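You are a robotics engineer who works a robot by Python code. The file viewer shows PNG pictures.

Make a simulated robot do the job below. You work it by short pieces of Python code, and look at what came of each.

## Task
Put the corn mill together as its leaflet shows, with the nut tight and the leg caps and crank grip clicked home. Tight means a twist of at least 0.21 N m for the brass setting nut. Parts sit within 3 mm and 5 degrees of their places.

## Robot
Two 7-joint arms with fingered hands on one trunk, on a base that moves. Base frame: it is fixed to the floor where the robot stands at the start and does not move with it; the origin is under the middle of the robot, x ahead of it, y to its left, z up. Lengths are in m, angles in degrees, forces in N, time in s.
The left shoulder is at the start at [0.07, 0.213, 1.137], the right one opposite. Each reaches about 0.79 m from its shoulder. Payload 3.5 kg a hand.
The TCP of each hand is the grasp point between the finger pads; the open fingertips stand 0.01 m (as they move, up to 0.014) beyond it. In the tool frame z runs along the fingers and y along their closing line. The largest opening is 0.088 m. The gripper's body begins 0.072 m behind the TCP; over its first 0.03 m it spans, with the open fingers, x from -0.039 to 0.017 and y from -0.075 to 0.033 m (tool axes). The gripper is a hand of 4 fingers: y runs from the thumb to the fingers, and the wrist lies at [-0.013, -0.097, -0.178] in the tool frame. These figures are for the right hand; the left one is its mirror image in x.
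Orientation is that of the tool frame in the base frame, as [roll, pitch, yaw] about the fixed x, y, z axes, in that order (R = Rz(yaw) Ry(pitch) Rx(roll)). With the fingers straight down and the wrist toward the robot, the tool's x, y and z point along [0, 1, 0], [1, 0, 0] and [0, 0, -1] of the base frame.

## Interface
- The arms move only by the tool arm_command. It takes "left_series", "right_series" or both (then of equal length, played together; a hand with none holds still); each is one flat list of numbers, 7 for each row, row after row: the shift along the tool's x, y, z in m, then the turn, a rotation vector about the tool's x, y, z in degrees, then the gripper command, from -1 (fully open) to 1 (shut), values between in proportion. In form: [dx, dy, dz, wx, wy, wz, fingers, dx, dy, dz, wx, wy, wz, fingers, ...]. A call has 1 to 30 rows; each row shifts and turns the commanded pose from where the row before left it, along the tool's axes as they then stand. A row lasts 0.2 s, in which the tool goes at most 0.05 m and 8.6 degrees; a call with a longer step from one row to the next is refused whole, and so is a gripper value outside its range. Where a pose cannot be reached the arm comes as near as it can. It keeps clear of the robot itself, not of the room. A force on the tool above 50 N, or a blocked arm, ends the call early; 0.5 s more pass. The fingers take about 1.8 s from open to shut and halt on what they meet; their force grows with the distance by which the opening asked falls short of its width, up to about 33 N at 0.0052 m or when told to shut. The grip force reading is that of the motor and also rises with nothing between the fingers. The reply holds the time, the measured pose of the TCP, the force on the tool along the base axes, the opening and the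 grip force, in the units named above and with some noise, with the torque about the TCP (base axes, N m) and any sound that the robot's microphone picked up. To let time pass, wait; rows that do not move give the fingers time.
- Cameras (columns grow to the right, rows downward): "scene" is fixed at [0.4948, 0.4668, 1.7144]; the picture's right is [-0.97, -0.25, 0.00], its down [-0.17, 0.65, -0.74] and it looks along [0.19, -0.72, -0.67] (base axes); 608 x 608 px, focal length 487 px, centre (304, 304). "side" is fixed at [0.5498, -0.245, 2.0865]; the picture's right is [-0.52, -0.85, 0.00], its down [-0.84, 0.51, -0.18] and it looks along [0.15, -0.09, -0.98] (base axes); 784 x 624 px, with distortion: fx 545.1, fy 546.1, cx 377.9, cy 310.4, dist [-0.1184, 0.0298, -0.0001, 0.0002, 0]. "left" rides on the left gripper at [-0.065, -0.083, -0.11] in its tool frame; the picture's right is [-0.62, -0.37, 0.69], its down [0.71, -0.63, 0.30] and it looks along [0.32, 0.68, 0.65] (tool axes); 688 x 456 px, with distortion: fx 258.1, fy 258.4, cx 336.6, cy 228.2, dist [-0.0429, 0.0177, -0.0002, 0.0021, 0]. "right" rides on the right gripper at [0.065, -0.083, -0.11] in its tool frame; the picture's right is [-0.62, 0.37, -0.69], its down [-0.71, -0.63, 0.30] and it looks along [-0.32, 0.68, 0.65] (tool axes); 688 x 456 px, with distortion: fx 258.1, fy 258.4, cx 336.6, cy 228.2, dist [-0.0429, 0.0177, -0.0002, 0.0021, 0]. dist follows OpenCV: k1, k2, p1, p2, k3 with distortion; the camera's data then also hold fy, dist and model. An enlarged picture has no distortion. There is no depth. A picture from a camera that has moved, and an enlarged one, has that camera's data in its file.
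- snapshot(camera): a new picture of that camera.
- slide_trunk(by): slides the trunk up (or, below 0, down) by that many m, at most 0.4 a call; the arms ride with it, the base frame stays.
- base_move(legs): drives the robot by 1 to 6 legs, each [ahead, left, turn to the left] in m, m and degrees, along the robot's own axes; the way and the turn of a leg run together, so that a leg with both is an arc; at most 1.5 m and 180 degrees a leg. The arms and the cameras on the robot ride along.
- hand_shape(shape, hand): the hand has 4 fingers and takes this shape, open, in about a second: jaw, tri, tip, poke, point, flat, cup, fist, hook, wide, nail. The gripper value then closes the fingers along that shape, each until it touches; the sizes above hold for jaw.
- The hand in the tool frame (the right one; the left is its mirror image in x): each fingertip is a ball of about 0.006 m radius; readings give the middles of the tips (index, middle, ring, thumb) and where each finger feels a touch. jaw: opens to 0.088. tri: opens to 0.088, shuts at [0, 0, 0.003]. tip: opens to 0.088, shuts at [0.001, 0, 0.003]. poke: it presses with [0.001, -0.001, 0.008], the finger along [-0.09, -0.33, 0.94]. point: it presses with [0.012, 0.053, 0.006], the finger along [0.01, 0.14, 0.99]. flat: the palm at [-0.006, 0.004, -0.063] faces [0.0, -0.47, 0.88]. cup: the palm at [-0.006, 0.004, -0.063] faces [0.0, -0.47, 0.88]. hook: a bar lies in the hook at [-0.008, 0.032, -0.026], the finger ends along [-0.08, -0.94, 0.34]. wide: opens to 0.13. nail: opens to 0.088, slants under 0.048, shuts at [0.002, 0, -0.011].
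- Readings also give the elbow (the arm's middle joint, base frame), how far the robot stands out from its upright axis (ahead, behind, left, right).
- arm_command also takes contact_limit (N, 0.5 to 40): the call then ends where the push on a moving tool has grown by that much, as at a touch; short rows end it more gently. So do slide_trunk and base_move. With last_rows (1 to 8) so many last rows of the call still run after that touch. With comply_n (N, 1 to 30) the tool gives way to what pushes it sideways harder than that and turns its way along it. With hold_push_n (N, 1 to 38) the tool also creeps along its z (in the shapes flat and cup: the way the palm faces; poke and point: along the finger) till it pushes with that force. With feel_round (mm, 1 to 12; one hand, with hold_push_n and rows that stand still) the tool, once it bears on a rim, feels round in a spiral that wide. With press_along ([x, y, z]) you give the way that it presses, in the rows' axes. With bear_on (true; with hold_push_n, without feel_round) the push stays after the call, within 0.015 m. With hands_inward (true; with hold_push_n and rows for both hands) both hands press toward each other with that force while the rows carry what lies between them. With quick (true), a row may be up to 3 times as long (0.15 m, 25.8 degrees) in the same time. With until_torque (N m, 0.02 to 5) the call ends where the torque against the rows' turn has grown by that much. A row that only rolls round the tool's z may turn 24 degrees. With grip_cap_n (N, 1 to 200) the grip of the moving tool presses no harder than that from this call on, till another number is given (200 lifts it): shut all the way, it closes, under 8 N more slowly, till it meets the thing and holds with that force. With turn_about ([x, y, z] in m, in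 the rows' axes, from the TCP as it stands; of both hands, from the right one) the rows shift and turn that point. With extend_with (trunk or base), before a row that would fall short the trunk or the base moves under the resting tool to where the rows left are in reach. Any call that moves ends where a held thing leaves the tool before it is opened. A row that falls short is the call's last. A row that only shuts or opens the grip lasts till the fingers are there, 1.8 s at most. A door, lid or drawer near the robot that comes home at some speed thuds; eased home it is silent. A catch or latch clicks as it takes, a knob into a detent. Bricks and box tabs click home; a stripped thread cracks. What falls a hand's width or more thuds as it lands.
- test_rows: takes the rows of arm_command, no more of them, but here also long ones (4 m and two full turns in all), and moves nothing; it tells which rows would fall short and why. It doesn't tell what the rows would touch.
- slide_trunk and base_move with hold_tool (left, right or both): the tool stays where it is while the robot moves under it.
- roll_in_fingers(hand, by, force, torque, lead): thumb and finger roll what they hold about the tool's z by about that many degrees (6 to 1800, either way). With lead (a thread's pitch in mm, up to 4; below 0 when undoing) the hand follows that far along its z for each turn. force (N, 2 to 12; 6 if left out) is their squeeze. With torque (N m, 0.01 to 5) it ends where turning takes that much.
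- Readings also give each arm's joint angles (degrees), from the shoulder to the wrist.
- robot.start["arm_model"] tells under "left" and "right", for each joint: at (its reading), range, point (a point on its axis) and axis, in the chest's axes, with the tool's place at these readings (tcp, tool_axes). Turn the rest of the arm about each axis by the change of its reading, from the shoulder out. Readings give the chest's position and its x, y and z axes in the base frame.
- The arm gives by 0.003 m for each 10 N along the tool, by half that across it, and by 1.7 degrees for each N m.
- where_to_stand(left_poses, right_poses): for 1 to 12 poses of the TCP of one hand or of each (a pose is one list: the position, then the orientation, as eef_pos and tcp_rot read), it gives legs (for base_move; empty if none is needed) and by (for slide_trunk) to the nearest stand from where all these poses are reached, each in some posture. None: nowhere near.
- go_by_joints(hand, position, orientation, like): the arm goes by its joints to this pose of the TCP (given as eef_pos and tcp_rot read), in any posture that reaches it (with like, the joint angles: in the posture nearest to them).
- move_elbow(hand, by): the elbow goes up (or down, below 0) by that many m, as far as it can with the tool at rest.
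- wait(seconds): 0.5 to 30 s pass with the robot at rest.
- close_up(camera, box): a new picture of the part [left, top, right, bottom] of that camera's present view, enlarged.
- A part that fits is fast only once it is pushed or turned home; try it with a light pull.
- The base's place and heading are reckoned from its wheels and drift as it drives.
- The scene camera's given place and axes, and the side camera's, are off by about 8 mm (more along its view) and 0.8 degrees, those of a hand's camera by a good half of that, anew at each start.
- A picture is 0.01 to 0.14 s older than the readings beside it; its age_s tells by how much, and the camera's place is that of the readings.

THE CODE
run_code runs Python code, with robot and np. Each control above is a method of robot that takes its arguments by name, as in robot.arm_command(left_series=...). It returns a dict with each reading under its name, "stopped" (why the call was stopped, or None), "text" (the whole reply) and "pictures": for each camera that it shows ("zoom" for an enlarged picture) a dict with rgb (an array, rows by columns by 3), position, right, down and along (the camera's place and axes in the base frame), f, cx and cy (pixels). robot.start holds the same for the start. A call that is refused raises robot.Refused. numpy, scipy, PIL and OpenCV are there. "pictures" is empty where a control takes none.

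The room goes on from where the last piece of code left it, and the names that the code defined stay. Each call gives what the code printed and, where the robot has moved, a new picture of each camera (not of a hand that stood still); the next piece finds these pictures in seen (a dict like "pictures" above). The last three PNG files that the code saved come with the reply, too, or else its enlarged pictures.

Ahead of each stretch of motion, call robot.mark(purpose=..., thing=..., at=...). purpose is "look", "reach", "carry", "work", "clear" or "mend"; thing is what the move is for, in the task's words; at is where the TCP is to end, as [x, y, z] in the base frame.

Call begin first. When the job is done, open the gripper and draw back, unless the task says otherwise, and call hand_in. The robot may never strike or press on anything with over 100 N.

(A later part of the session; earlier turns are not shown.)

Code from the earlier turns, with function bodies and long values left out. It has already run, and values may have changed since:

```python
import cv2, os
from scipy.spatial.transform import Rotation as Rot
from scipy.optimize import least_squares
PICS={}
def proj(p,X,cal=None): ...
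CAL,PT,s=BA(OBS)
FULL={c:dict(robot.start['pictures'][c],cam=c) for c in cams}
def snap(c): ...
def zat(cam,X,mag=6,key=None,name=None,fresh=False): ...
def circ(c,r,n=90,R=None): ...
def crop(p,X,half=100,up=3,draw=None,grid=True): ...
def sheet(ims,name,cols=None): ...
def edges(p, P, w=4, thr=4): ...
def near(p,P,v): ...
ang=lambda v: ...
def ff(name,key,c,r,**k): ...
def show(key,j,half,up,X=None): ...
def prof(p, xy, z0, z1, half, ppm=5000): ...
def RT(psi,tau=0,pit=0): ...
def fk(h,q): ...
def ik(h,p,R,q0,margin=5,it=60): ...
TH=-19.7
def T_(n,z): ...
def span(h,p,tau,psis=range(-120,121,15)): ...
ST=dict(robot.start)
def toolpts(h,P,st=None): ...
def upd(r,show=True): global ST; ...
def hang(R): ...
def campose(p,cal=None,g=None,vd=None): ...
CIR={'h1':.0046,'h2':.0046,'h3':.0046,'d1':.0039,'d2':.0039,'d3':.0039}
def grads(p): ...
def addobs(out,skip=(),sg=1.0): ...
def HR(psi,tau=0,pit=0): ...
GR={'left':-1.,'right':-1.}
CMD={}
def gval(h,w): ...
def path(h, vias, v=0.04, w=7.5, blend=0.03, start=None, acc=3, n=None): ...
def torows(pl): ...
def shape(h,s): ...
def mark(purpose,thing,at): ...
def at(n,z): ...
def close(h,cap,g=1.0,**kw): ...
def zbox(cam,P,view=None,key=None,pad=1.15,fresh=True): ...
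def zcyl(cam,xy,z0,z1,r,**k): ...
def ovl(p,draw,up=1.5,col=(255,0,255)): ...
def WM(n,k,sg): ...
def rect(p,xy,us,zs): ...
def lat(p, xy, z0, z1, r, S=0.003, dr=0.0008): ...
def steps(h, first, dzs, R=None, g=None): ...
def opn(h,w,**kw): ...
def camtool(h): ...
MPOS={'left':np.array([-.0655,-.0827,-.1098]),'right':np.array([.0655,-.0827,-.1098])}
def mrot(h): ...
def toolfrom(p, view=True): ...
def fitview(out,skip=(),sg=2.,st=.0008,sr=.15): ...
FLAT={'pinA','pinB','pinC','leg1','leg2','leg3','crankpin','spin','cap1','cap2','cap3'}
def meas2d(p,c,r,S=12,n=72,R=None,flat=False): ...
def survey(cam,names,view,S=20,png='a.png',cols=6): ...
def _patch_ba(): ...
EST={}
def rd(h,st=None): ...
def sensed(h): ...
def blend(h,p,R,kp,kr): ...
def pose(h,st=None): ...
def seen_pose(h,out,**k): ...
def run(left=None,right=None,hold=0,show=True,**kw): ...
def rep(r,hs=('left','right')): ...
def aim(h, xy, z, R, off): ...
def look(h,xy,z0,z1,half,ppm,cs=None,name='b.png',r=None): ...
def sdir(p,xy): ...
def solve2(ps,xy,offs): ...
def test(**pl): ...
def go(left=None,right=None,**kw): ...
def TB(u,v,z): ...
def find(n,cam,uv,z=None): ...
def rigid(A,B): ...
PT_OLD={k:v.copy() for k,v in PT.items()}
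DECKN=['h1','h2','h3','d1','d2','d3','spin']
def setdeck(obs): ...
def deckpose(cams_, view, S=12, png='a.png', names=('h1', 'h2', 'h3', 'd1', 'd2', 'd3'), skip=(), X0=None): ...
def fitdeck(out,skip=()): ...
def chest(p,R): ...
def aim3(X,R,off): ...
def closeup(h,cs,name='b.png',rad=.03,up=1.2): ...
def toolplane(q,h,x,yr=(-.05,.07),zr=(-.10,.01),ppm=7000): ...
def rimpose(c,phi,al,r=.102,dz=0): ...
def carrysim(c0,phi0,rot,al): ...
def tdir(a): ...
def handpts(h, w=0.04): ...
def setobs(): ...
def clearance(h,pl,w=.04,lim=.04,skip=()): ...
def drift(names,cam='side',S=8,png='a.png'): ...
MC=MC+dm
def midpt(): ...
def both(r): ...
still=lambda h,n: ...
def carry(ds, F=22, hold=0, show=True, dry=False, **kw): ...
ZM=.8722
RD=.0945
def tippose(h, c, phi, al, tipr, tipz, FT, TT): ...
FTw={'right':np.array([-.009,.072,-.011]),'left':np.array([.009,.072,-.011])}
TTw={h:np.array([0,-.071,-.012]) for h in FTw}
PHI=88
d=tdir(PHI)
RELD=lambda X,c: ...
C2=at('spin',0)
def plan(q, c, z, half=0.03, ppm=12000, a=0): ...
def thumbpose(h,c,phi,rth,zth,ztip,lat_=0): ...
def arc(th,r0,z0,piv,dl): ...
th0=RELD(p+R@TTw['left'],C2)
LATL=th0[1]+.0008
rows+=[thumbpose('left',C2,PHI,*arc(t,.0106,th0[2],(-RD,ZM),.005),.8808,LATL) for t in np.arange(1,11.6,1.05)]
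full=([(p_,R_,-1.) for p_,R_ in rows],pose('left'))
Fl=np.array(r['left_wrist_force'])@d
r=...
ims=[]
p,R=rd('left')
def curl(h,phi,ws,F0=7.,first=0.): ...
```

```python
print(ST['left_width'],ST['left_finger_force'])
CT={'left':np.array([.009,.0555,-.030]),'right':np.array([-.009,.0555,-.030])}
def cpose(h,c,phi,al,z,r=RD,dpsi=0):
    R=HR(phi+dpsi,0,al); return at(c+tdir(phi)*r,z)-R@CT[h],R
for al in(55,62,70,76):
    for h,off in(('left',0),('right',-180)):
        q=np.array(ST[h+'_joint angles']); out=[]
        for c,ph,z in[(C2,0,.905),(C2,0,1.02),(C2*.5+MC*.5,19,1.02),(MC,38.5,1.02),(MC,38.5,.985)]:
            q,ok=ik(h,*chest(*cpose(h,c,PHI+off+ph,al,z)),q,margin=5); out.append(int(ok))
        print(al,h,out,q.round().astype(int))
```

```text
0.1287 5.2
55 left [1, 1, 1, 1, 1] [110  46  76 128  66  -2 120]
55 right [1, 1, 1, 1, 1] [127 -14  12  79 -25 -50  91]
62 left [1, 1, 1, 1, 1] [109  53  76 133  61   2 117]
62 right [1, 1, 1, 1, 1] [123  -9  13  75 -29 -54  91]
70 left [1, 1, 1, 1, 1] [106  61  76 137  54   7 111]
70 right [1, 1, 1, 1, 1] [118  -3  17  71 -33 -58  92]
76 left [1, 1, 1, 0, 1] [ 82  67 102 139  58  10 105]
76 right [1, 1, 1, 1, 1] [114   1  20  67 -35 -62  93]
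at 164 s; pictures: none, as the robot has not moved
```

```python
def lean(h,al1,adv=0.,dz=0.,g=-1.,w=2.8,phi=None):
    p,R=pose(h); X=p+R@CT[h]; psi,_,al0=hang(R); n=int(np.ceil(abs(al1-al0)/w)); rows=[]
    sp=np.minimum(1,np.minimum(np.arange(1,n+3),np.arange(n+2,0,-1))/3); u=np.cumsum(sp)/sp.sum()
    for a in u:
        Q=R@Rot.from_euler('x',(al1-al0)*a,degrees=True).as_matrix()
        rows.append((X-tdir(phi)*adv*min(1,a*4)+[0,0,dz*a]-Q@CT[h],Q,g))
    return rows,(p,R)
pl=lean('left',68,adv=.001,dz=.001,phi=PHI); print(hang(pl[0][-1][1]),len(pl[0]),clearance('left',pl,w=.13,skip=('spin',)))
r=go(left=pl,hold=1); both(r); print(r['left_fingertips'],r['left_width'],r['left_finger_force'])
```

```text
[82.51 -0.39 68.  ] 10 {'topC': (0.028, 10, 14)}
t 166.5 stopped: None {'left_touch': [[-0.0063, 0.0567, -0.0309], None, None, None], "left joints allow a turn about the tool's z of": [170.0, -180.0]}
  left [ 0.5955 -0.3718  0.9431] psi,tau,pit [83.5  0.  66.8] F [3.0, 6.0, -2.5] T [0.09, -0.06, 0.02] w 0.1304 gf 0.0 q [96, 3, 70, 86, 41, -13, 82]
Traceback (most recent call last):
  File "code40", line 32, in run
    GR[h]=v[0][-1][2]; CMD[h]=v[0][-1][:2]; EST[h]=CMD[h]; p,R=sensed(h); e=p-CMD[h][0]; er=np.degrees(Rot.from_matrix(R@CMD[h][1].T).as_rotvec())
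                                                               ~~~~~~^^^
  File "code40", line 13, in sensed
    a,A=rd(h); q=snap(h); b,B=toolfrom(q,False)
                              ~~~~~~~~^^^^^^^^^
  File "code38", line 9, in toolfrom
    o=np.array(p['position'])+R@d[:3]; R=R@cv2.Rodrigues(np.array(d[3:]))[0]; Rt=R@mrot(h).T
                                                                                   ~~~~^^^
  File "code38", line 5, in mrot
    def mrot(h): return Rot.from_matrix(np.array([b for a,b in CT[h]])).mean().as_matrix()
                                                        ^^^
TypeError: cannot unpack non-iterable numpy.float64 object
at 166 s; pictures: scene, left, side
```

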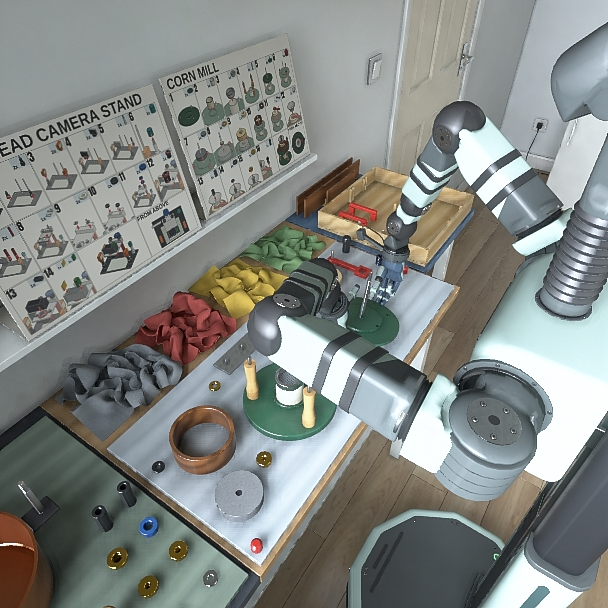

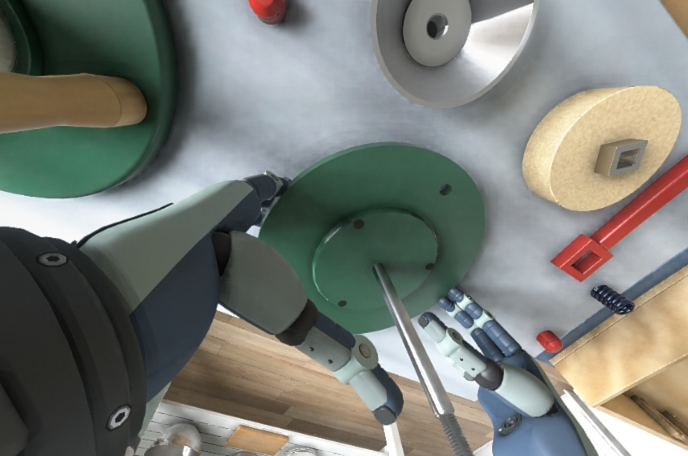

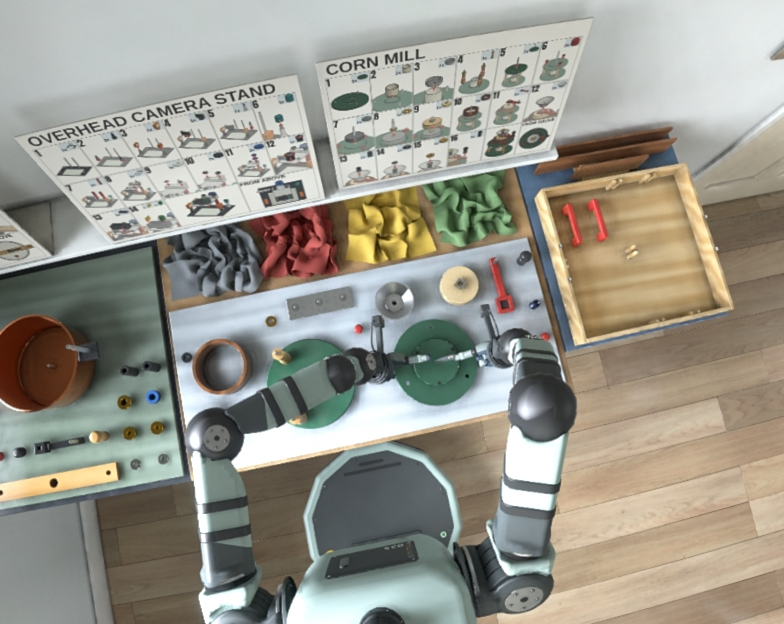

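```python
CP=CT
CT={h:[camtool(h) for k in range(6)] for h in('left','right')}
refs={'left':[('l_rim_h1',[0.6034,-0.3558,0.9137]),('l_rim2_h1',[0.603,-0.3569,0.9103]),('l_rim3_h1',[0.6055,-0.3484,0.9137])],'right':[('r_rim_h1',[0.4703,-0.6102,0.9119]),('r_rim2_h1',[0.5318,-0.4891,0.9089])]}
MROT={}
for h in refs:
    M0=Rot.from_matrix(np.array([b for a,b in CT[h]])).mean().as_matrix()
    def resf(v):
        M=Rot.from_rotvec(v).as_matrix()@M0; out=[]
        for k,X in refs[h]:
            q=PICS[k]; campose(q); out+=list((np.array(q['position'])-q['_R']@M.T@MPOS[h]-X)/5e-5)
        return np.r_[out,v/np.radians(.15)]
    s=least_squares(resf,np.zeros(3),x_scale=1e-3); MROT[h]=Rot.from_rotvec(s.x).as_matrix()@M0; print(h,np.degrees(s.x).round(2),s.fun.round(1)); print(MROT[h].T.round(3))
def mrot(h): return MROT[h]
def cpose(h,c,phi,al,z,r=RD,dpsi=0):
    R=HR(phi+dpsi,0,al); return at(c+tdir(phi)*r,z)-R@CP[h],R
def lean(h,al1,adv=0.,dz=0.,g=-1.,w=2.8,phi=None):
    p,R=pose(h); X=p+R@CP[h]; psi,_,al0=hang(R); n=int(np.ceil(abs(al1-al0)/w)); rows=[]
    sp=np.minimum(1,np.minimum(np.arange(1,n+3),np.arange(n+2,0,-1))/3); u=np.cumsum(sp)/sp.sum()
    for a in u:
        Q=R@Rot.from_euler('x',(al1-al0)*a,degrees=True).as_matrix()
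        rows.append((X-tdir(phi)*adv*min(1,a*4)+[0,0,dz*a]-Q@CP[h],Q,g))
    return rows,(p,R)
EST['left']=sensed('left'); print(EST['left'][0],hang(EST['left'][1])); both(ST); print(ST['left_fingertips'])
# tipped deck: start the fit from the expected tilt
piv=at(C2-d*RD,ZM); Rt=Rot.from_rotvec(tdir(PHI+90)*-np.radians(10))
for n in DECKN: PT[n]=Rt.apply(PT[n]-piv)+piv
o=deckpose(['side','left','right'],'dk2',S=22,png='c.png')
```

```text
left [ 0.73 -0.11 -0.36] [ 0.6  0.5 -0.7 -0.9 -0.4  0.3  0.2 -0.9  1.1  4.9 -0.7 -2.4]
[[-0.63  -0.355  0.691]
 [ 0.705 -0.636  0.316]
 [ 0.327  0.685  0.651]]
right [ 0.19  0.17 -0.02] [ 0.1 -0.9  0.7  0.2  0.9 -0.2  1.2  1.1 -0.1]
[[-0.62   0.368 -0.693]
 [-0.715 -0.628  0.306]
 [-0.322  0.686  0.653]]
[ 0.5956 -0.3732  0.9427] [82.55 -0.55 67.03]
left [0.5955, -0.3718, 0.9431] F [3.52, 7.41, 1.15] tips [[-0.0048, 0.071, -0.0129], [0.0099, 0.071, -0.0101]] touch [[-0.0063, 0.0567, -0.0309], None, None, None]
right [0.5474, -0.4773, 0.9103] F [-2.45, -5.3, -0.88] tips [[0.0069, 0.0414, 0.0043], [-0.0077, 0.0404, 0.0035]] touch [[0.007, 0.0379, 0.0057], [-0.0075, 0.038, 0.0061], None, None]
gap 0.1205
[[-0.0048, 0.071, -0.0129], [0.0099, 0.071, -0.0101], [0.0231, 0.0724, -0.0152], [0.0, -0.0711, -0.0128]]
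h3 not in view
at 166 s; pictures: c.png
```

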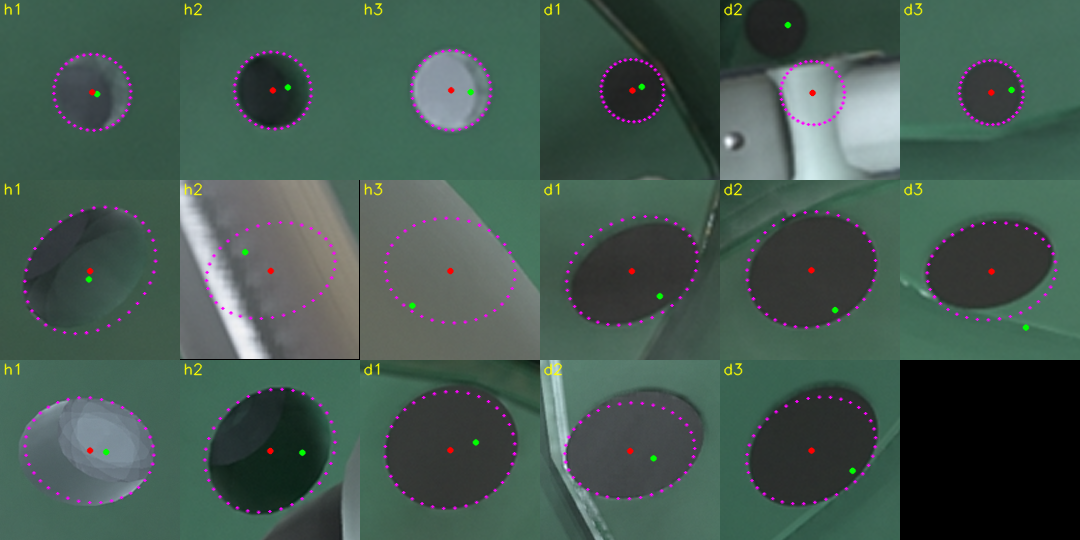

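```python
def camtool(h):
    q=snap(h); p,R=rd(h); Rc=np.array([q['right'],q['down'],q['along']]).T
    return R.T@(q['position']-p),R.T@Rc
mir=lambda M:np.diag([-1,1,1.])@M@np.diag([-1,1,1.])
Ms=[camtool('right')[1] for k in range(4)]+[mir(camtool('left')[1]) for k in range(4)]
M0=Rot.from_matrix(np.array(Ms)).mean().as_matrix(); print(np.degrees(Rot.from_matrix([m@M0.T for m in Ms]).as_rotvec()).round(2))
def resf(v):
    M=Rot.from_rotvec(v).as_matrix()@M0; out=[]
    for h in refs:
        Mh=M if h=='right' else mir(M)
        for k,X in refs[h]:
            q=PICS[k]; campose(q); out+=list((np.array(q['position'])-q['_R']@Mh.T@MPOS[h]-X)/2e-4)
    return np.r_[out,v/np.radians(.15)]
s=least_squares(resf,np.zeros(3),x_scale=1e-3); M=Rot.from_rotvec(s.x).as_matrix()@M0; MROT={'right':M,'left':mir(M)}; print(np.degrees(s.x).round(2),s.fun.round(1)); print(M.T.round(3))
EST['left']=sensed('left'); print(EST['left'][0],hang(EST['left'][1]))
# deck model in its own frame: origin at the middle of its underside, x toward h1
c=(PT_OLD['h1']+PT_OLD['h2']+PT_OLD['h3'])/3; a0=ang(PT_OLD['h1']-c)
ZD={'h1':.8808,'h2':.8808,'h3':.8808,'d1':.8872,'d2':.8872,'d3':.8872,'spin':1.0175}
DL={n:Rot.from_euler('z',-a0,degrees=True).apply(at(PT_OLD[n],ZD[n])-at(c,ZM)) for n in ZD}; print(DL)
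DR=(Rt*Rot.from_euler('z',-24.29,degrees=True)).as_matrix(); Dp=Rt.apply(at(C2,ZM)-piv)+piv
def deckobs(cams_,S=22,png='c.png',names=('h1','h2','h3','d1','d2','d3')):
    obs=[]; ims=[]
    for cam in cams_:
        snap(cam)
        for n in names:
            X=Dp+DR@DL[n]; Fp=FULL[cam]; H,W=Fp['rgb'].shape[:2]; o_,Rc=campose(Fp); Y=(X-o_)@Rc; c=proj(Fp,X)
            if Y[2]<.02 or abs(Y[0]/Y[2])>1.5 or abs(Y[1]/Y[2])>1.1 or not(4<c[0]<W-4 and 4<c[1]<H-4): ims.append(np.zeros((180,180,3),np.uint8)); continue
            p=zat(cam,X,6); uv,qq,sc=meas2d(p,X,CIR[n],S,R=DR,flat=n in FLAT); obs.append((cam,n,p,uv,sc))
            half=int(max(np.ptp(qq,axis=0).max()*.8,30)); im=crop(p,uv,half,90/half,[qq[::2],(proj(p,X)[None],(0,255,0)),(uv[None],(255,0,0))],grid=False)
            cv2.putText(im,'%s %s %.1f'%(cam,n,sc),(3,14),0,.45,(255,255,0),1,cv2.LINE_AA); ims.append(im)
    if png: sheet(ims,png,len(names))
    return obs
def deckfit(obs,skip=()):
    global Dp,DR
    it=[o for o in obs if (o[0],o[1]) not in skip]; cs=[c for c in('left','right') if any(o[0]==c for o in it)]
    def res(v):
        R=Rot.from_rotvec(v[3:6]).as_matrix()@DR; out=[]
        for cam,n,p,uv,sc in it:
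            X=Dp+v[:3]+R@DL[n]
            if cam in cs: k=6+6*cs.index(cam); X=X+v[k:k+3]+np.cross(v[k+3:k+6],X-p['position'])
            out+=list((proj(p,X)-uv)/(1 if cam in cs else .5))
        return np.r_[out,v[:6]/np.r_[[.03]*3,[.2]*3],v[6:]/np.tile(np.r_[[.001]*3,[.003]*3],len(cs))]
    s=least_squares(res,np.zeros(6+6*len(cs)),loss='cauchy',x_scale=1e-3,f_scale=1.5)
    Dp=Dp+s.x[:3]; DR=Rot.from_rotvec(s.x[3:6]).as_matrix()@DR; e=np.linalg.norm(s.fun[:2*len(it)].reshape(-1,2),axis=1)
    for n in DL: PT[n]=Dp+DR@DL[n]
    print('deck',Dp.round(4),'h1 at %.2f'%ang(DR[:,0]),'lean along/across',np.degrees([DR[:,2]@tdir(PHI),DR[:,2]@tdir(PHI+90)]).round(2),'outliers',[(o[0],o[1],round(x)) for o,x in zip(it,e) if x>3],'rms',np.sqrt((e[e<3]**2).mean()).round(2))
o=deckobs(['side','left','right']); deckfit(o)
for h in('left','right'):
    p,R=pose(h); print(h,'tips in deck frame (along, across, up)'); print((Rot.from_euler('z',ang(DR[:,0])-(PHI+TH),degrees=True).apply((p+np.array(ST[h+'_fingertips'])@R.T-Dp)@DR)).round(4))
```

```text
[[ 0.09  0.04  0.02]
 [ 0.09  0.04  0.02]
 [ 0.09  0.04  0.02]
 [ 0.09  0.04  0.02]
 [-0.09 -0.04 -0.02]
 [-0.09 -0.04 -0.02]
 [-0.09 -0.04 -0.02]
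 [-0.09 -0.04 -0.02]]
[-0.09  0.04 -0.09] [-0.4  0.4  0.1 -0.8  0.1  0.4 -0.5 -0.   0.6  0.8 -1.  -0.4  0.8 -0.6 -0.6 -0.6  0.3 -0.6]
[[-0.618  0.37  -0.694]
 [-0.716 -0.628  0.304]
 [-0.323  0.685  0.653]]
[ 0.5956 -0.3732  0.9428] [83.59  0.12 66.8 ]
{'h1': array([0.0782, 0.    , 0.0086]), 'h2': array([-0.039 , -0.0677,  0.0086]), 'h3': array([-0.0391,  0.0677,  0.0086]), 'd1': array([ 0.0236, -0.0407,  0.015 ]), 'd2': array([0.0236, 0.0407, 0.015 ]), 'd3': array([-0.047, -0.   ,  0.015]), 'spin': array([ 0.    , -0.    ,  0.1453])}
deck [ 0.5756 -0.4109  0.8871] h1 at -24.91 lean along/across [-9.    1.56] outliers [('side', 'd2', 51), ('left', 'h2', 33), ('left', 'h3', 35)] rms 0.52
left tips in deck frame (along, across, up)
[[ 0.08   -0.0123 -0.0176]
 [ 0.0785  0.0026 -0.0181]
 [ 0.0849  0.0154 -0.018 ]
 [ 0.0457 -0.0068  0.1203]]
right tips in deck frame (along, across, up)
[[-0.0966 -0.0052  0.0061]
 [-0.0963  0.0093  0.0078]
 [-0.0876  0.0201  0.0753]
 [-0.0291  0.0005  0.0566]]
at 166 s; pictures: c.png
```

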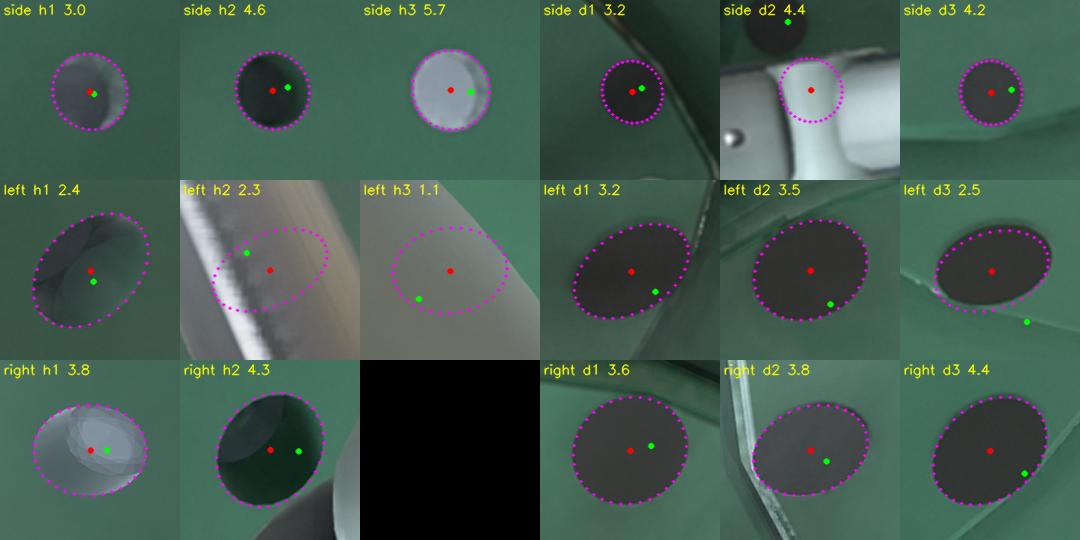

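```python
def curl(h,phi,w,out,down,yaw=0.):
    dd=tdir(phi); p,R=pose(h); g0,g1=GR[h],gval(h,w); X=p+R@CP[h]; rows=[]
    for a in(.33,.67,1,1):
        Q=Rot.from_euler('z',yaw*a,degrees=True).as_matrix()@R; rows.append((X-Q@CP[h]+(dd*out-[0,0,down])*a,Q,g0+(g1-g0)*a))
    r=run(**{h:(rows,(p,R))},show=False); EST[h]=sensed(h)
    F=np.array(r[h+'_wrist_force']); ft=np.array(r[h+'_fingertips'])
    print(w,'F out %.1f up %.1f'%(F@dd,F[2]),'w',r[h+'_width'],'gf',r[h+'_finger_force'],'tips y',ft[:,1].round(4),'z',ft[:,2].round(4),'touch',r.get(h+'_touch'),r['stopped'])
    return r
r=curl('left',PHI,.115,.003,.001,yaw=3.5)
```

```text
0.115 F out 3.5 up -3.4 w 0.1276 gf 5.5 tips y [ 0.0715  0.0697  0.0672 -0.0653] z [-0.0121 -0.0105 -0.011  -0.0097] touch [[-0.0054, 0.0571, -0.0294], None, [0.024, 0.0586, -0.0284], None] None
at 169 s; pictures: scene, left, side
```

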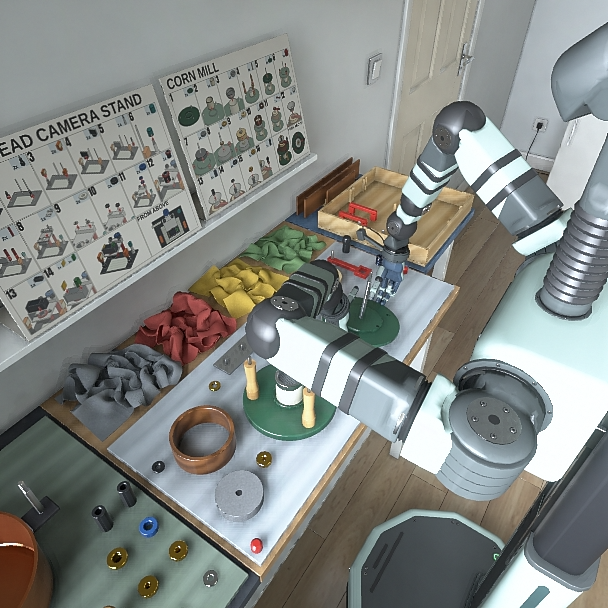

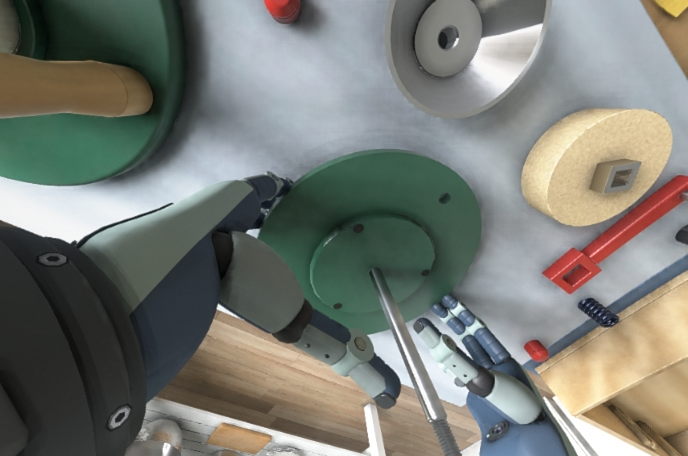

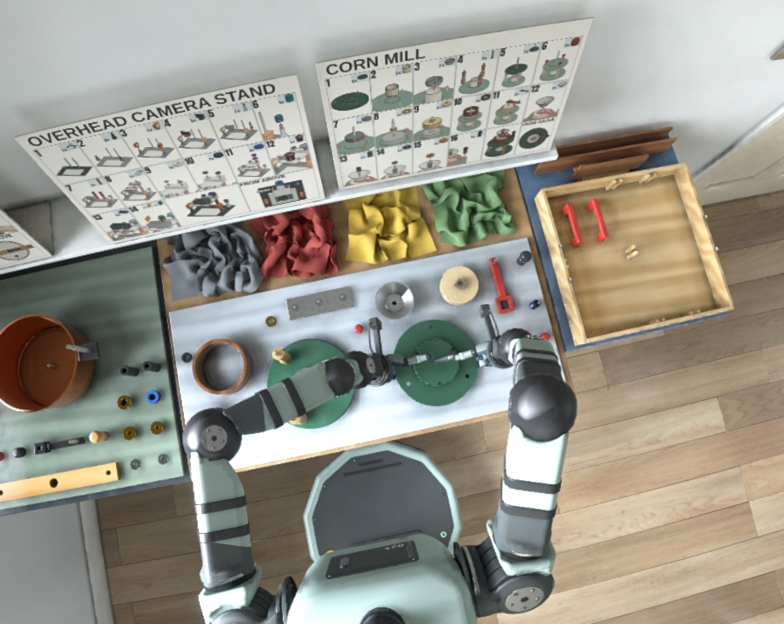

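```python
FTw['right']=np.array([-.009,.0705,-.0108]); TTw['right']=np.array([-.0005,-.0707,-.012])
CP['left']=np.array([.009,.0575,-.029])
o=deckobs(['side','right'],png=None); deckfit(o)
def spindle(z): return Dp+DR[:,2]*(z-Dp[2])/DR[2,2]
plL=lean('left',72,adv=.0005,dz=.003,g=GR['left'],phi=PHI); print(clearance('left',plL,w=.13,skip=('spin',)))
S0=spindle(.9715); pR,RR=thumbpose('right',S0,PHI-180,.022,.9715+.005,.8808+.005)
print(hang(RR),RELD(pR,Dp),RELD(pR+RR@FTw['right'],Dp))
p,R=pose('right'); pl=path('right',[(pR,RR)],v=.008,acc=2); plR=([(p,R,GR['right'])]*3+pl[0],pl[1])
r=go(left=plL,right=plR,hold=1); both(r)
shape('right','wide')
o=deckobs(['side','left','right']); deckfit(o)
p,R=pose('right'); ft=np.array(ST['right_fingertips']); print(RELD(p+ft@R.T,Dp)); th=p+R@ft[3]; print('spindle there',RELD(spindle(th[2]),Dp))
q=zat('side',th,6,fresh=True); sheet([plan(q,spindle(th[2]),th[2],a=PHI)],'a.png')
```

```text
deck [ 0.5749 -0.4105  0.8865] h1 at -24.36 lean along/across [-8.67  1.39] outliers [('right', 'h1', 16)] rms 0.48
{'topC': (0.023, 4, 14)}
[-87.51   0.    39.48] [-0.0818 -0.0021  0.9223] [-0.1436  0.0021  0.8858]
t 178.1 stopped: None {'left_touch': [[-0.0059, 0.0558, -0.0294], None, [0.0239, 0.0558, -0.0281], None], "left joints allow a turn about the tool's z of": [170.0, -180.0], "right joints allow a turn about the tool's z of": [180.0, -160.0]}
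  left [ 0.6003 -0.3693  0.9507] psi,tau,pit [86.29 -0.33 72.2 ] F [1.4, 3.2, -3.3] T [0.0, 0.02, 0.03] w 0.1245 gf 5.5 q [93, 8, 71, 90, 36, -9, 82]
  right [ 0.5484 -0.4862  0.9208] psi,tau,pit [-87.33   0.26  39.8 ] F [-0.6, 0.4, 0.7] T [0.01, 0.02, 0.01] w 0.0682 gf 0.2 q [130, 5, -20, 110, -16, -20, 75]
   sensed-cmd mm [1.3 0.6 1.6] deg [-0.21 -0.04 -0.19] est [ 0.5989 -0.3699  0.9494]
   sensed-cmd mm [ 1.3  1.  -1.3] deg [ 0.26 -0.28 -0.1 ] est [ 0.547  -0.487   0.9219]
left [0.6003, -0.3693, 0.9507] F [1.4, 3.2, -3.3] tips [[-0.0054, 0.0683, -0.0102], [0.0093, 0.0666, -0.0077]] touch [[-0.0059, 0.0558, -0.0294], None, [0.0239, 0.0558, -0.0281], None]
right [0.5484, -0.4862, 0.9208] F [-0.6, 0.4, 0.7] tips [[0.007, 0.0406, 0.0025], [-0.0069, 0.0406, 0.0028]] touch None
gap 0.1314
right wide 0.1291 [[0.0048, 0.0703, -0.0115], [-0.0087, 0.0671, -0.0113], [-0.0256, 0.0634, -0.0104], [-0.0014, -0.0703, -0.0125]] None
deck [ 0.5748 -0.412   0.889 ] h1 at -24.82 lean along/across [-10.19   1.98] outliers [('side', 'd2', 71), ('left', 'h3', 38)] rms 0.44
[[-0.1409 -0.0114  0.886 ]
 [-0.1393  0.0022  0.8879]
 [-0.1372  0.0193  0.8895]
 [-0.0339  0.0032  0.9763]]
spindle there [-0.0158  0.0031  0.9763]
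at 190 s; pictures: scene, right, left, side, c.png, a.png
```

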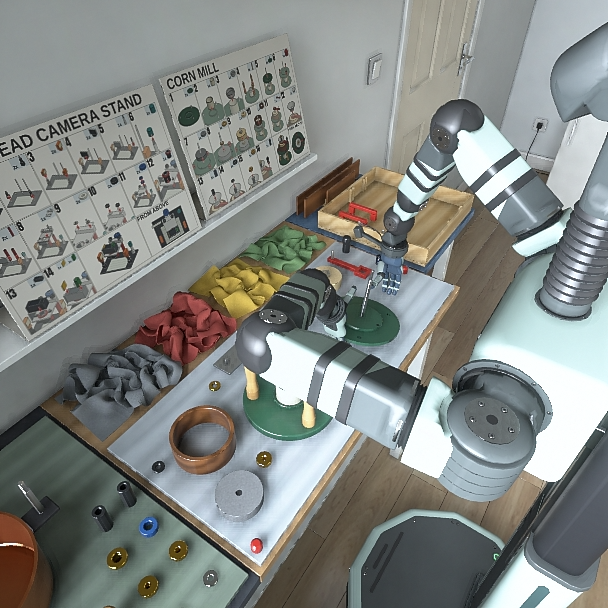

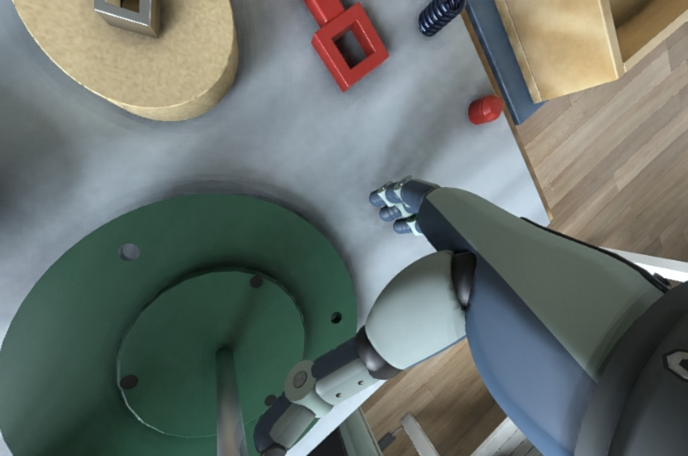

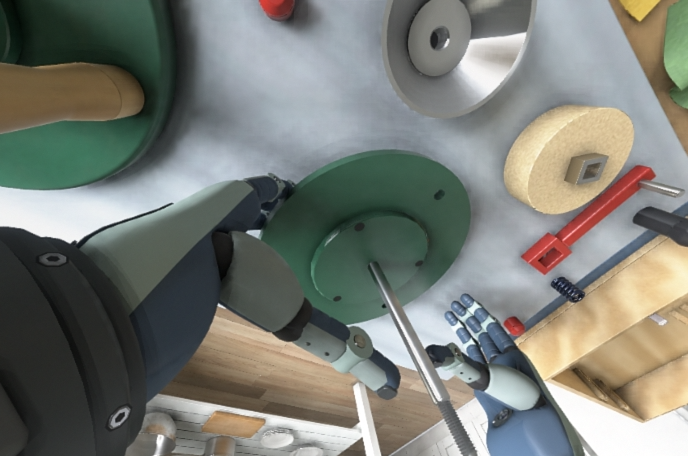

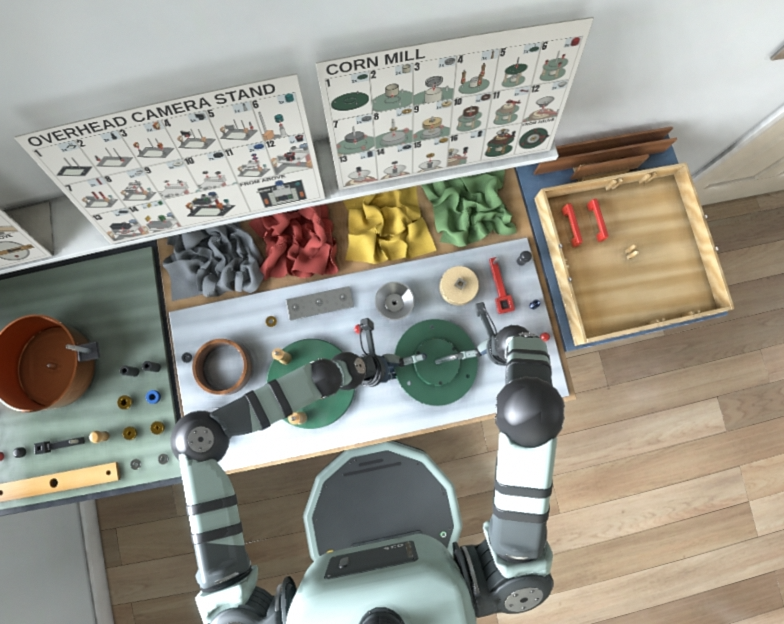

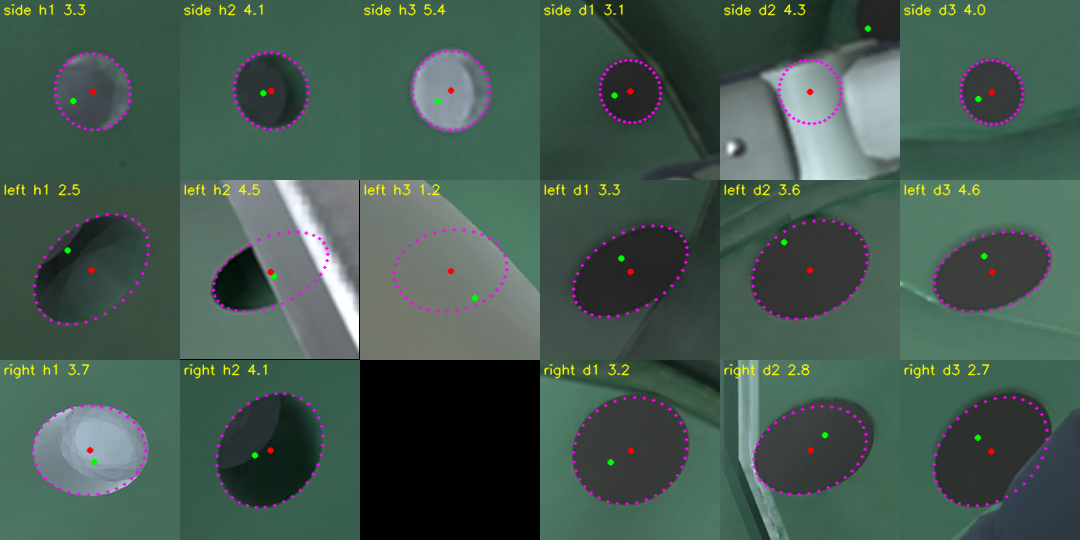

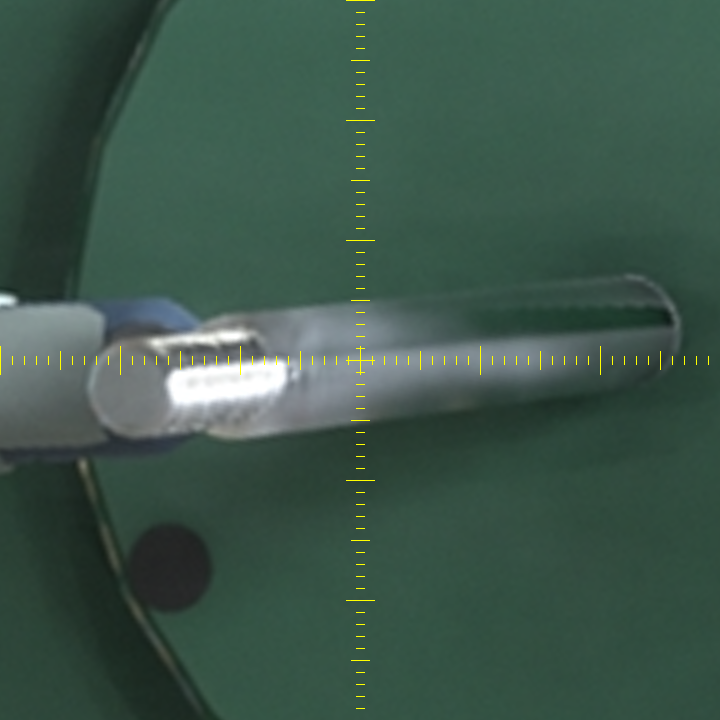

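```python
C3=at(Dp,0); PR=PHI-180
p,R=pose('right'); TTw['right']=np.array([-.001,-.0705,-.0123]); th0=RELD(p+R@TTw['right'],C3); LATR=-(th0[1]+.0013); print(th0)
rows=[thumbpose('right',C3,PR,r_,th0[2]-dz_,zt,LATR) for r_,dz_,zt in((.032,0,.885),(.029,0,.882),(.026,0,.8808),(.023,.0003,.8808),(.020,.0007,.8808),(.017,.001,.8808),(.014,.0015,.8808))]
rows+=[thumbpose('right',C3,PR,*arc(t,.0266,th0[2]-.0015,(-.093,.904),.0125),.8808,LATR) for t in np.arange(1,10.1,1.)]
for p_,R_ in rows[6::2]: print(hang(R_),RELD(p_+R_@FTw['right'],C3))
full=([(p_,R_,-1.) for p_,R_ in rows],pose('right')); print(test(right=full))
mark('work','deck (tip it by the spindle, fingers under the rim)',rows[-1][0])
r=go(right=(full[0][:11],full[1])); both(r); print(r['right_fingertips'],r['left_wrist_force'])
Fl=-np.array(r['right_wrist_force'])@d; print('push',Fl)
ims=[]
for c in('left','scene'):
    p,R=rd('right'); q=zbox(c,[p+R@np.array([0,y,z]) for y in(-.08,.08) for z in(-.05,.03)]); ims.append(q['rgb'])
sheet(ims,'a.png',2)
```

```text
[-0.0336  0.0028  0.9763]
[-87.65   0.    41.18] [-0.1194  0.0041  0.8808]
[-87.5   -0.    43.25] [-0.1135  0.0041  0.8808]
[-87.34   0.    45.34] [-0.1072  0.0041  0.8808]
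[-87.15  -0.    47.45] [-0.1006  0.0041  0.8808]
[-86.94   0.    49.59] [-0.0937  0.0041  0.8808]
[-86.69  -0.    51.75] [-0.0865  0.0041  0.8808]
True
t 194.8 stopped: None {'right_touch': [None, None, None, [-0.0025, -0.0749, -0.0108]], "right joints allow a turn about the tool's z of": [180.0, -170.0]}
  right [ 0.5561 -0.4613  0.9236] psi,tau,pit [-87.5   -0.14  45.8 ] F [-3.5, -7.4, -1.3] T [0.37, -0.22, 0.11] w 0.1297 gf 0.0 q [130, 8, -18, 111, -19, -21, 76]
   sensed-cmd mm [-1.  -3.3 -0.3] deg [ 0.49 -0.04 -0.18] est [ 0.5558 -0.4614  0.923 ]
left [0.6021, -0.3675, 0.9494] F [3.7, 6.2, -6.3] tips [[-0.0056, 0.0696, -0.0122], [0.0093, 0.0666, -0.0077]] touch [[-0.0067, 0.0583, -0.0297], None, [0.0245, 0.0588, -0.0299], None]
right [0.5561, -0.4613, 0.9236] F [-3.5, -7.4, -1.3] tips [[0.0046, 0.0707, -0.0121], [-0.0089, 0.0711, -0.0111]] touch [None, None, None, [-0.0025, -0.0749, -0.0108]]
gap 0.1076
[[0.0046, 0.0707, -0.0121], [-0.0089, 0.0711, -0.0111], [-0.0235, 0.071, -0.0139], [-0.0016, -0.0698, -0.0125]] [3.7, 6.2, -6.3]
push 8.169694679810418
at 197 s; pictures: scene, right, side, a.png
```

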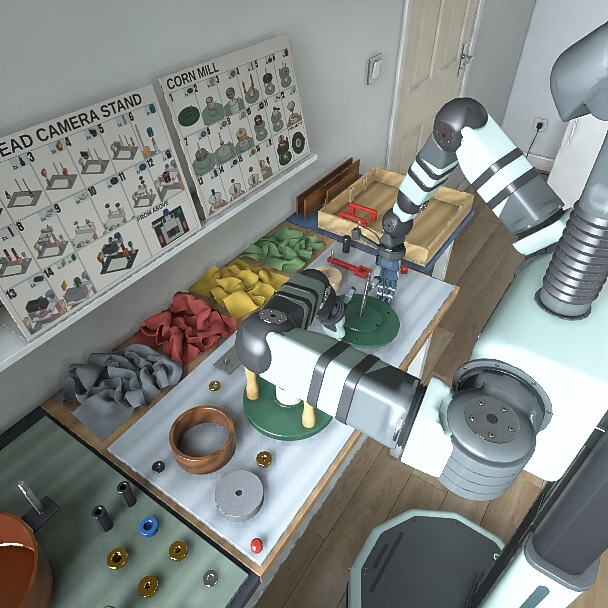

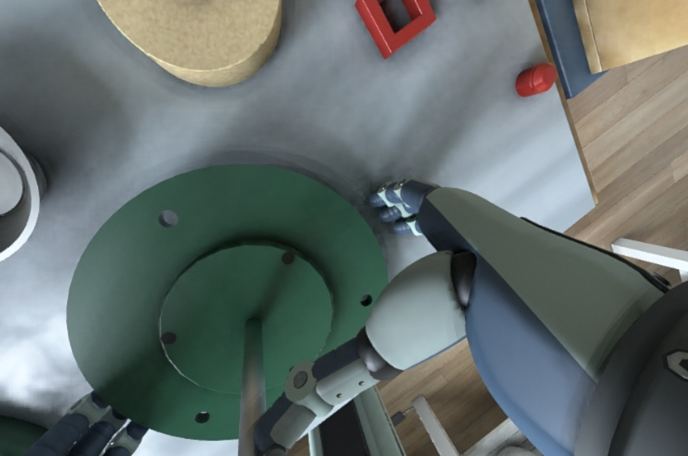

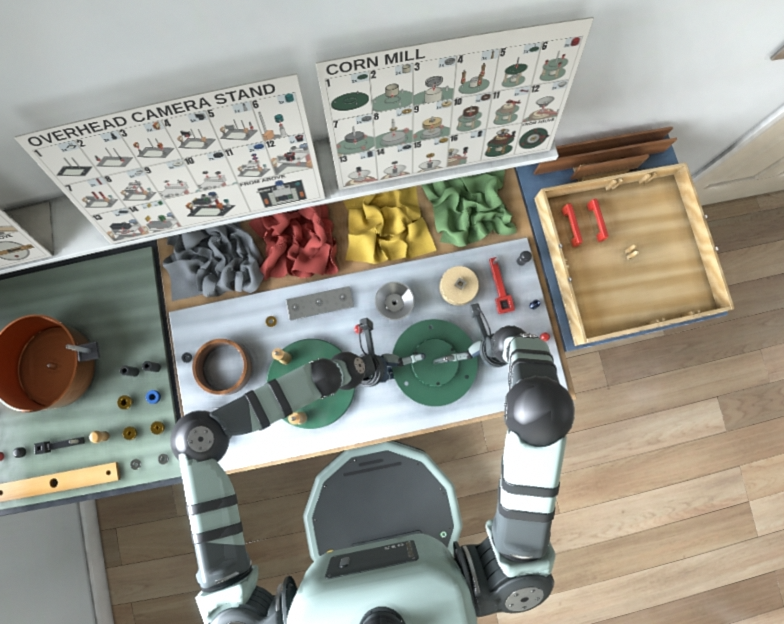

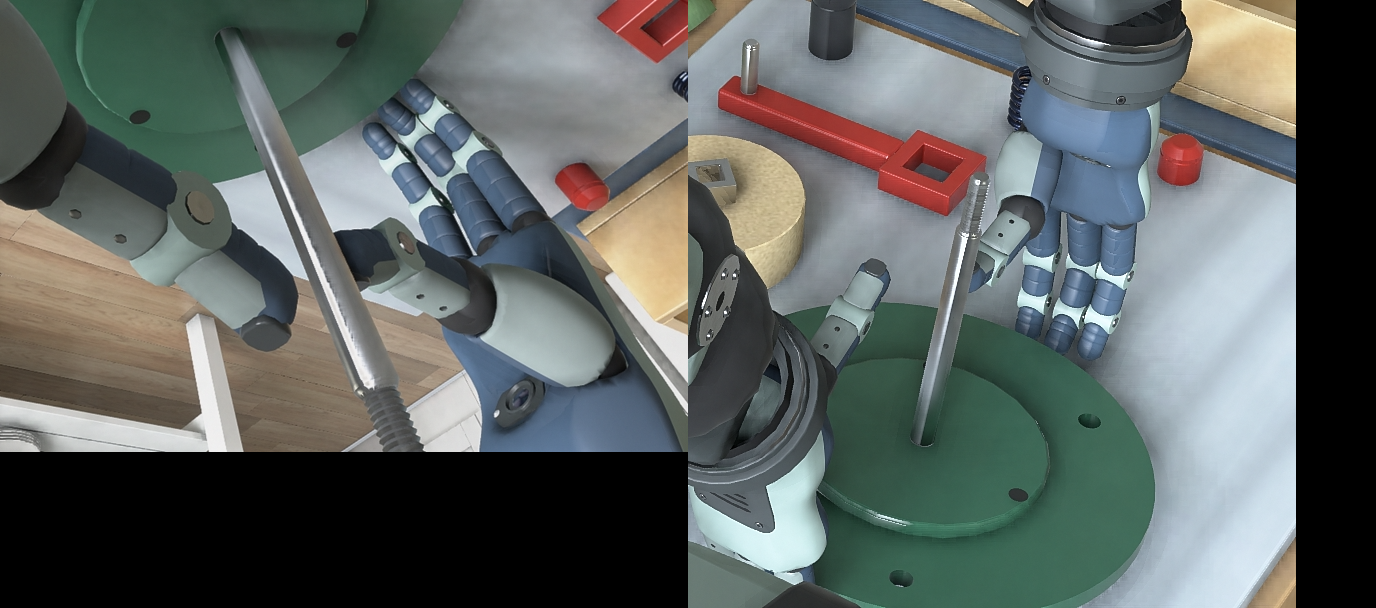

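```python
r=go(right=(full[0][11:],full[0][10][:2])); both(r); print(r['right_fingertips'],r['left_wrist_force'])
piv=Dp+DR@Rot.from_euler('z',PHI+TH-ang(DR[:,0]),degrees=True).apply([RD,0,0]); Rt=Rot.from_rotvec(tdir(PHI+90)*np.radians(10.5))
Dp=Rt.apply(Dp-piv)+piv+d*.005-[0,0,.002]; DR=Rt.as_matrix()@DR
o=deckobs(['side','scene','right'],S=25); deckfit(o)
def tipsindeck():
    for h in('left','right'):
        p,R=pose(h); print(h,'tips in deck frame (along, across, up)',(Rot.from_euler('z',ang(DR[:,0])-(PHI+TH),degrees=True).apply((p+np.array(ST[h+'_fingertips'])@R.T-Dp)@DR)).round(4).tolist())
tipsindeck()
```

```text
t 200.6 stopped: None {'right_touch': [None, None, None, [-0.0013, -0.0741, -0.0101]], "right joints allow a turn about the tool's z of": [180.0, -160.0]}
  right [ 0.5615 -0.4456  0.9303] psi,tau,pit [-86.57   0.16  52.4 ] F [-2.9, -7.4, -1.0] T [0.4, -0.23, 0.06] w 0.1297 gf 0.1 q [130, 12, -17, 109, -22, -24, 75]
   sensed-cmd mm [-0.4 -2.6 -0.1] deg [ 0.73 -0.27 -0.08] est [ 0.5622 -0.4442  0.9295]
left [0.6019, -0.3676, 0.9494] F [4.1, 6.8, -7.3] tips [[-0.0056, 0.0696, -0.0122], [0.0093, 0.0666, -0.0077]] touch [[-0.0056, 0.0579, -0.0298], None, [0.0233, 0.059, -0.0297], None]
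right [0.5615, -0.4456, 0.9303] F [-2.9, -7.4, -1.0] tips [[0.0046, 0.0707, -0.0121], [-0.0089, 0.0711, -0.0111]] touch [None, None, None, [-0.0013, -0.0741, -0.0101]]
gap 0.0899
[[0.0046, 0.0707, -0.0121], [-0.0089, 0.0711, -0.0111], [-0.0235, 0.071, -0.0139], [-0.0022, -0.0716, -0.0129]] [4.1, 6.8, -7.3]
deck [ 0.572  -0.4063  0.9022] h1 at -25.71 lean along/across [-1.77  0.62] outliers [('side', 'h1', 19), ('side', 'h3', 19), ('side', 'd1', 16), ('side', 'd2', 42), ('side', 'd3', 19), ('scene', 'h1', 33), ('scene', 'h2', 93), ('scene', 'h3', 42), ('scene', 'd1', 16), ('scene', 'd3', 73), ('right', 'h1', 27), ('right', 'h2', 29), ('right', 'd1', 16), ('right', 'd2', 7), ('right', 'd3', 5)] rms 0.92
left tips in deck frame (along, across, up) [[0.0761, -0.0177, -0.0178], [0.0713, -0.0027, -0.016], [0.0777, 0.0102, -0.018], [0.0345, -0.0126, 0.1078]]
right tips in deck frame (along, across, up) [[-0.0919, -0.0142, -0.0182], [-0.0926, -0.0007, -0.019], [-0.0961, 0.0136, -0.0169], [-0.0024, -0.0006, 0.0917]]
at 209 s; pictures: scene, right, side, c.png
```

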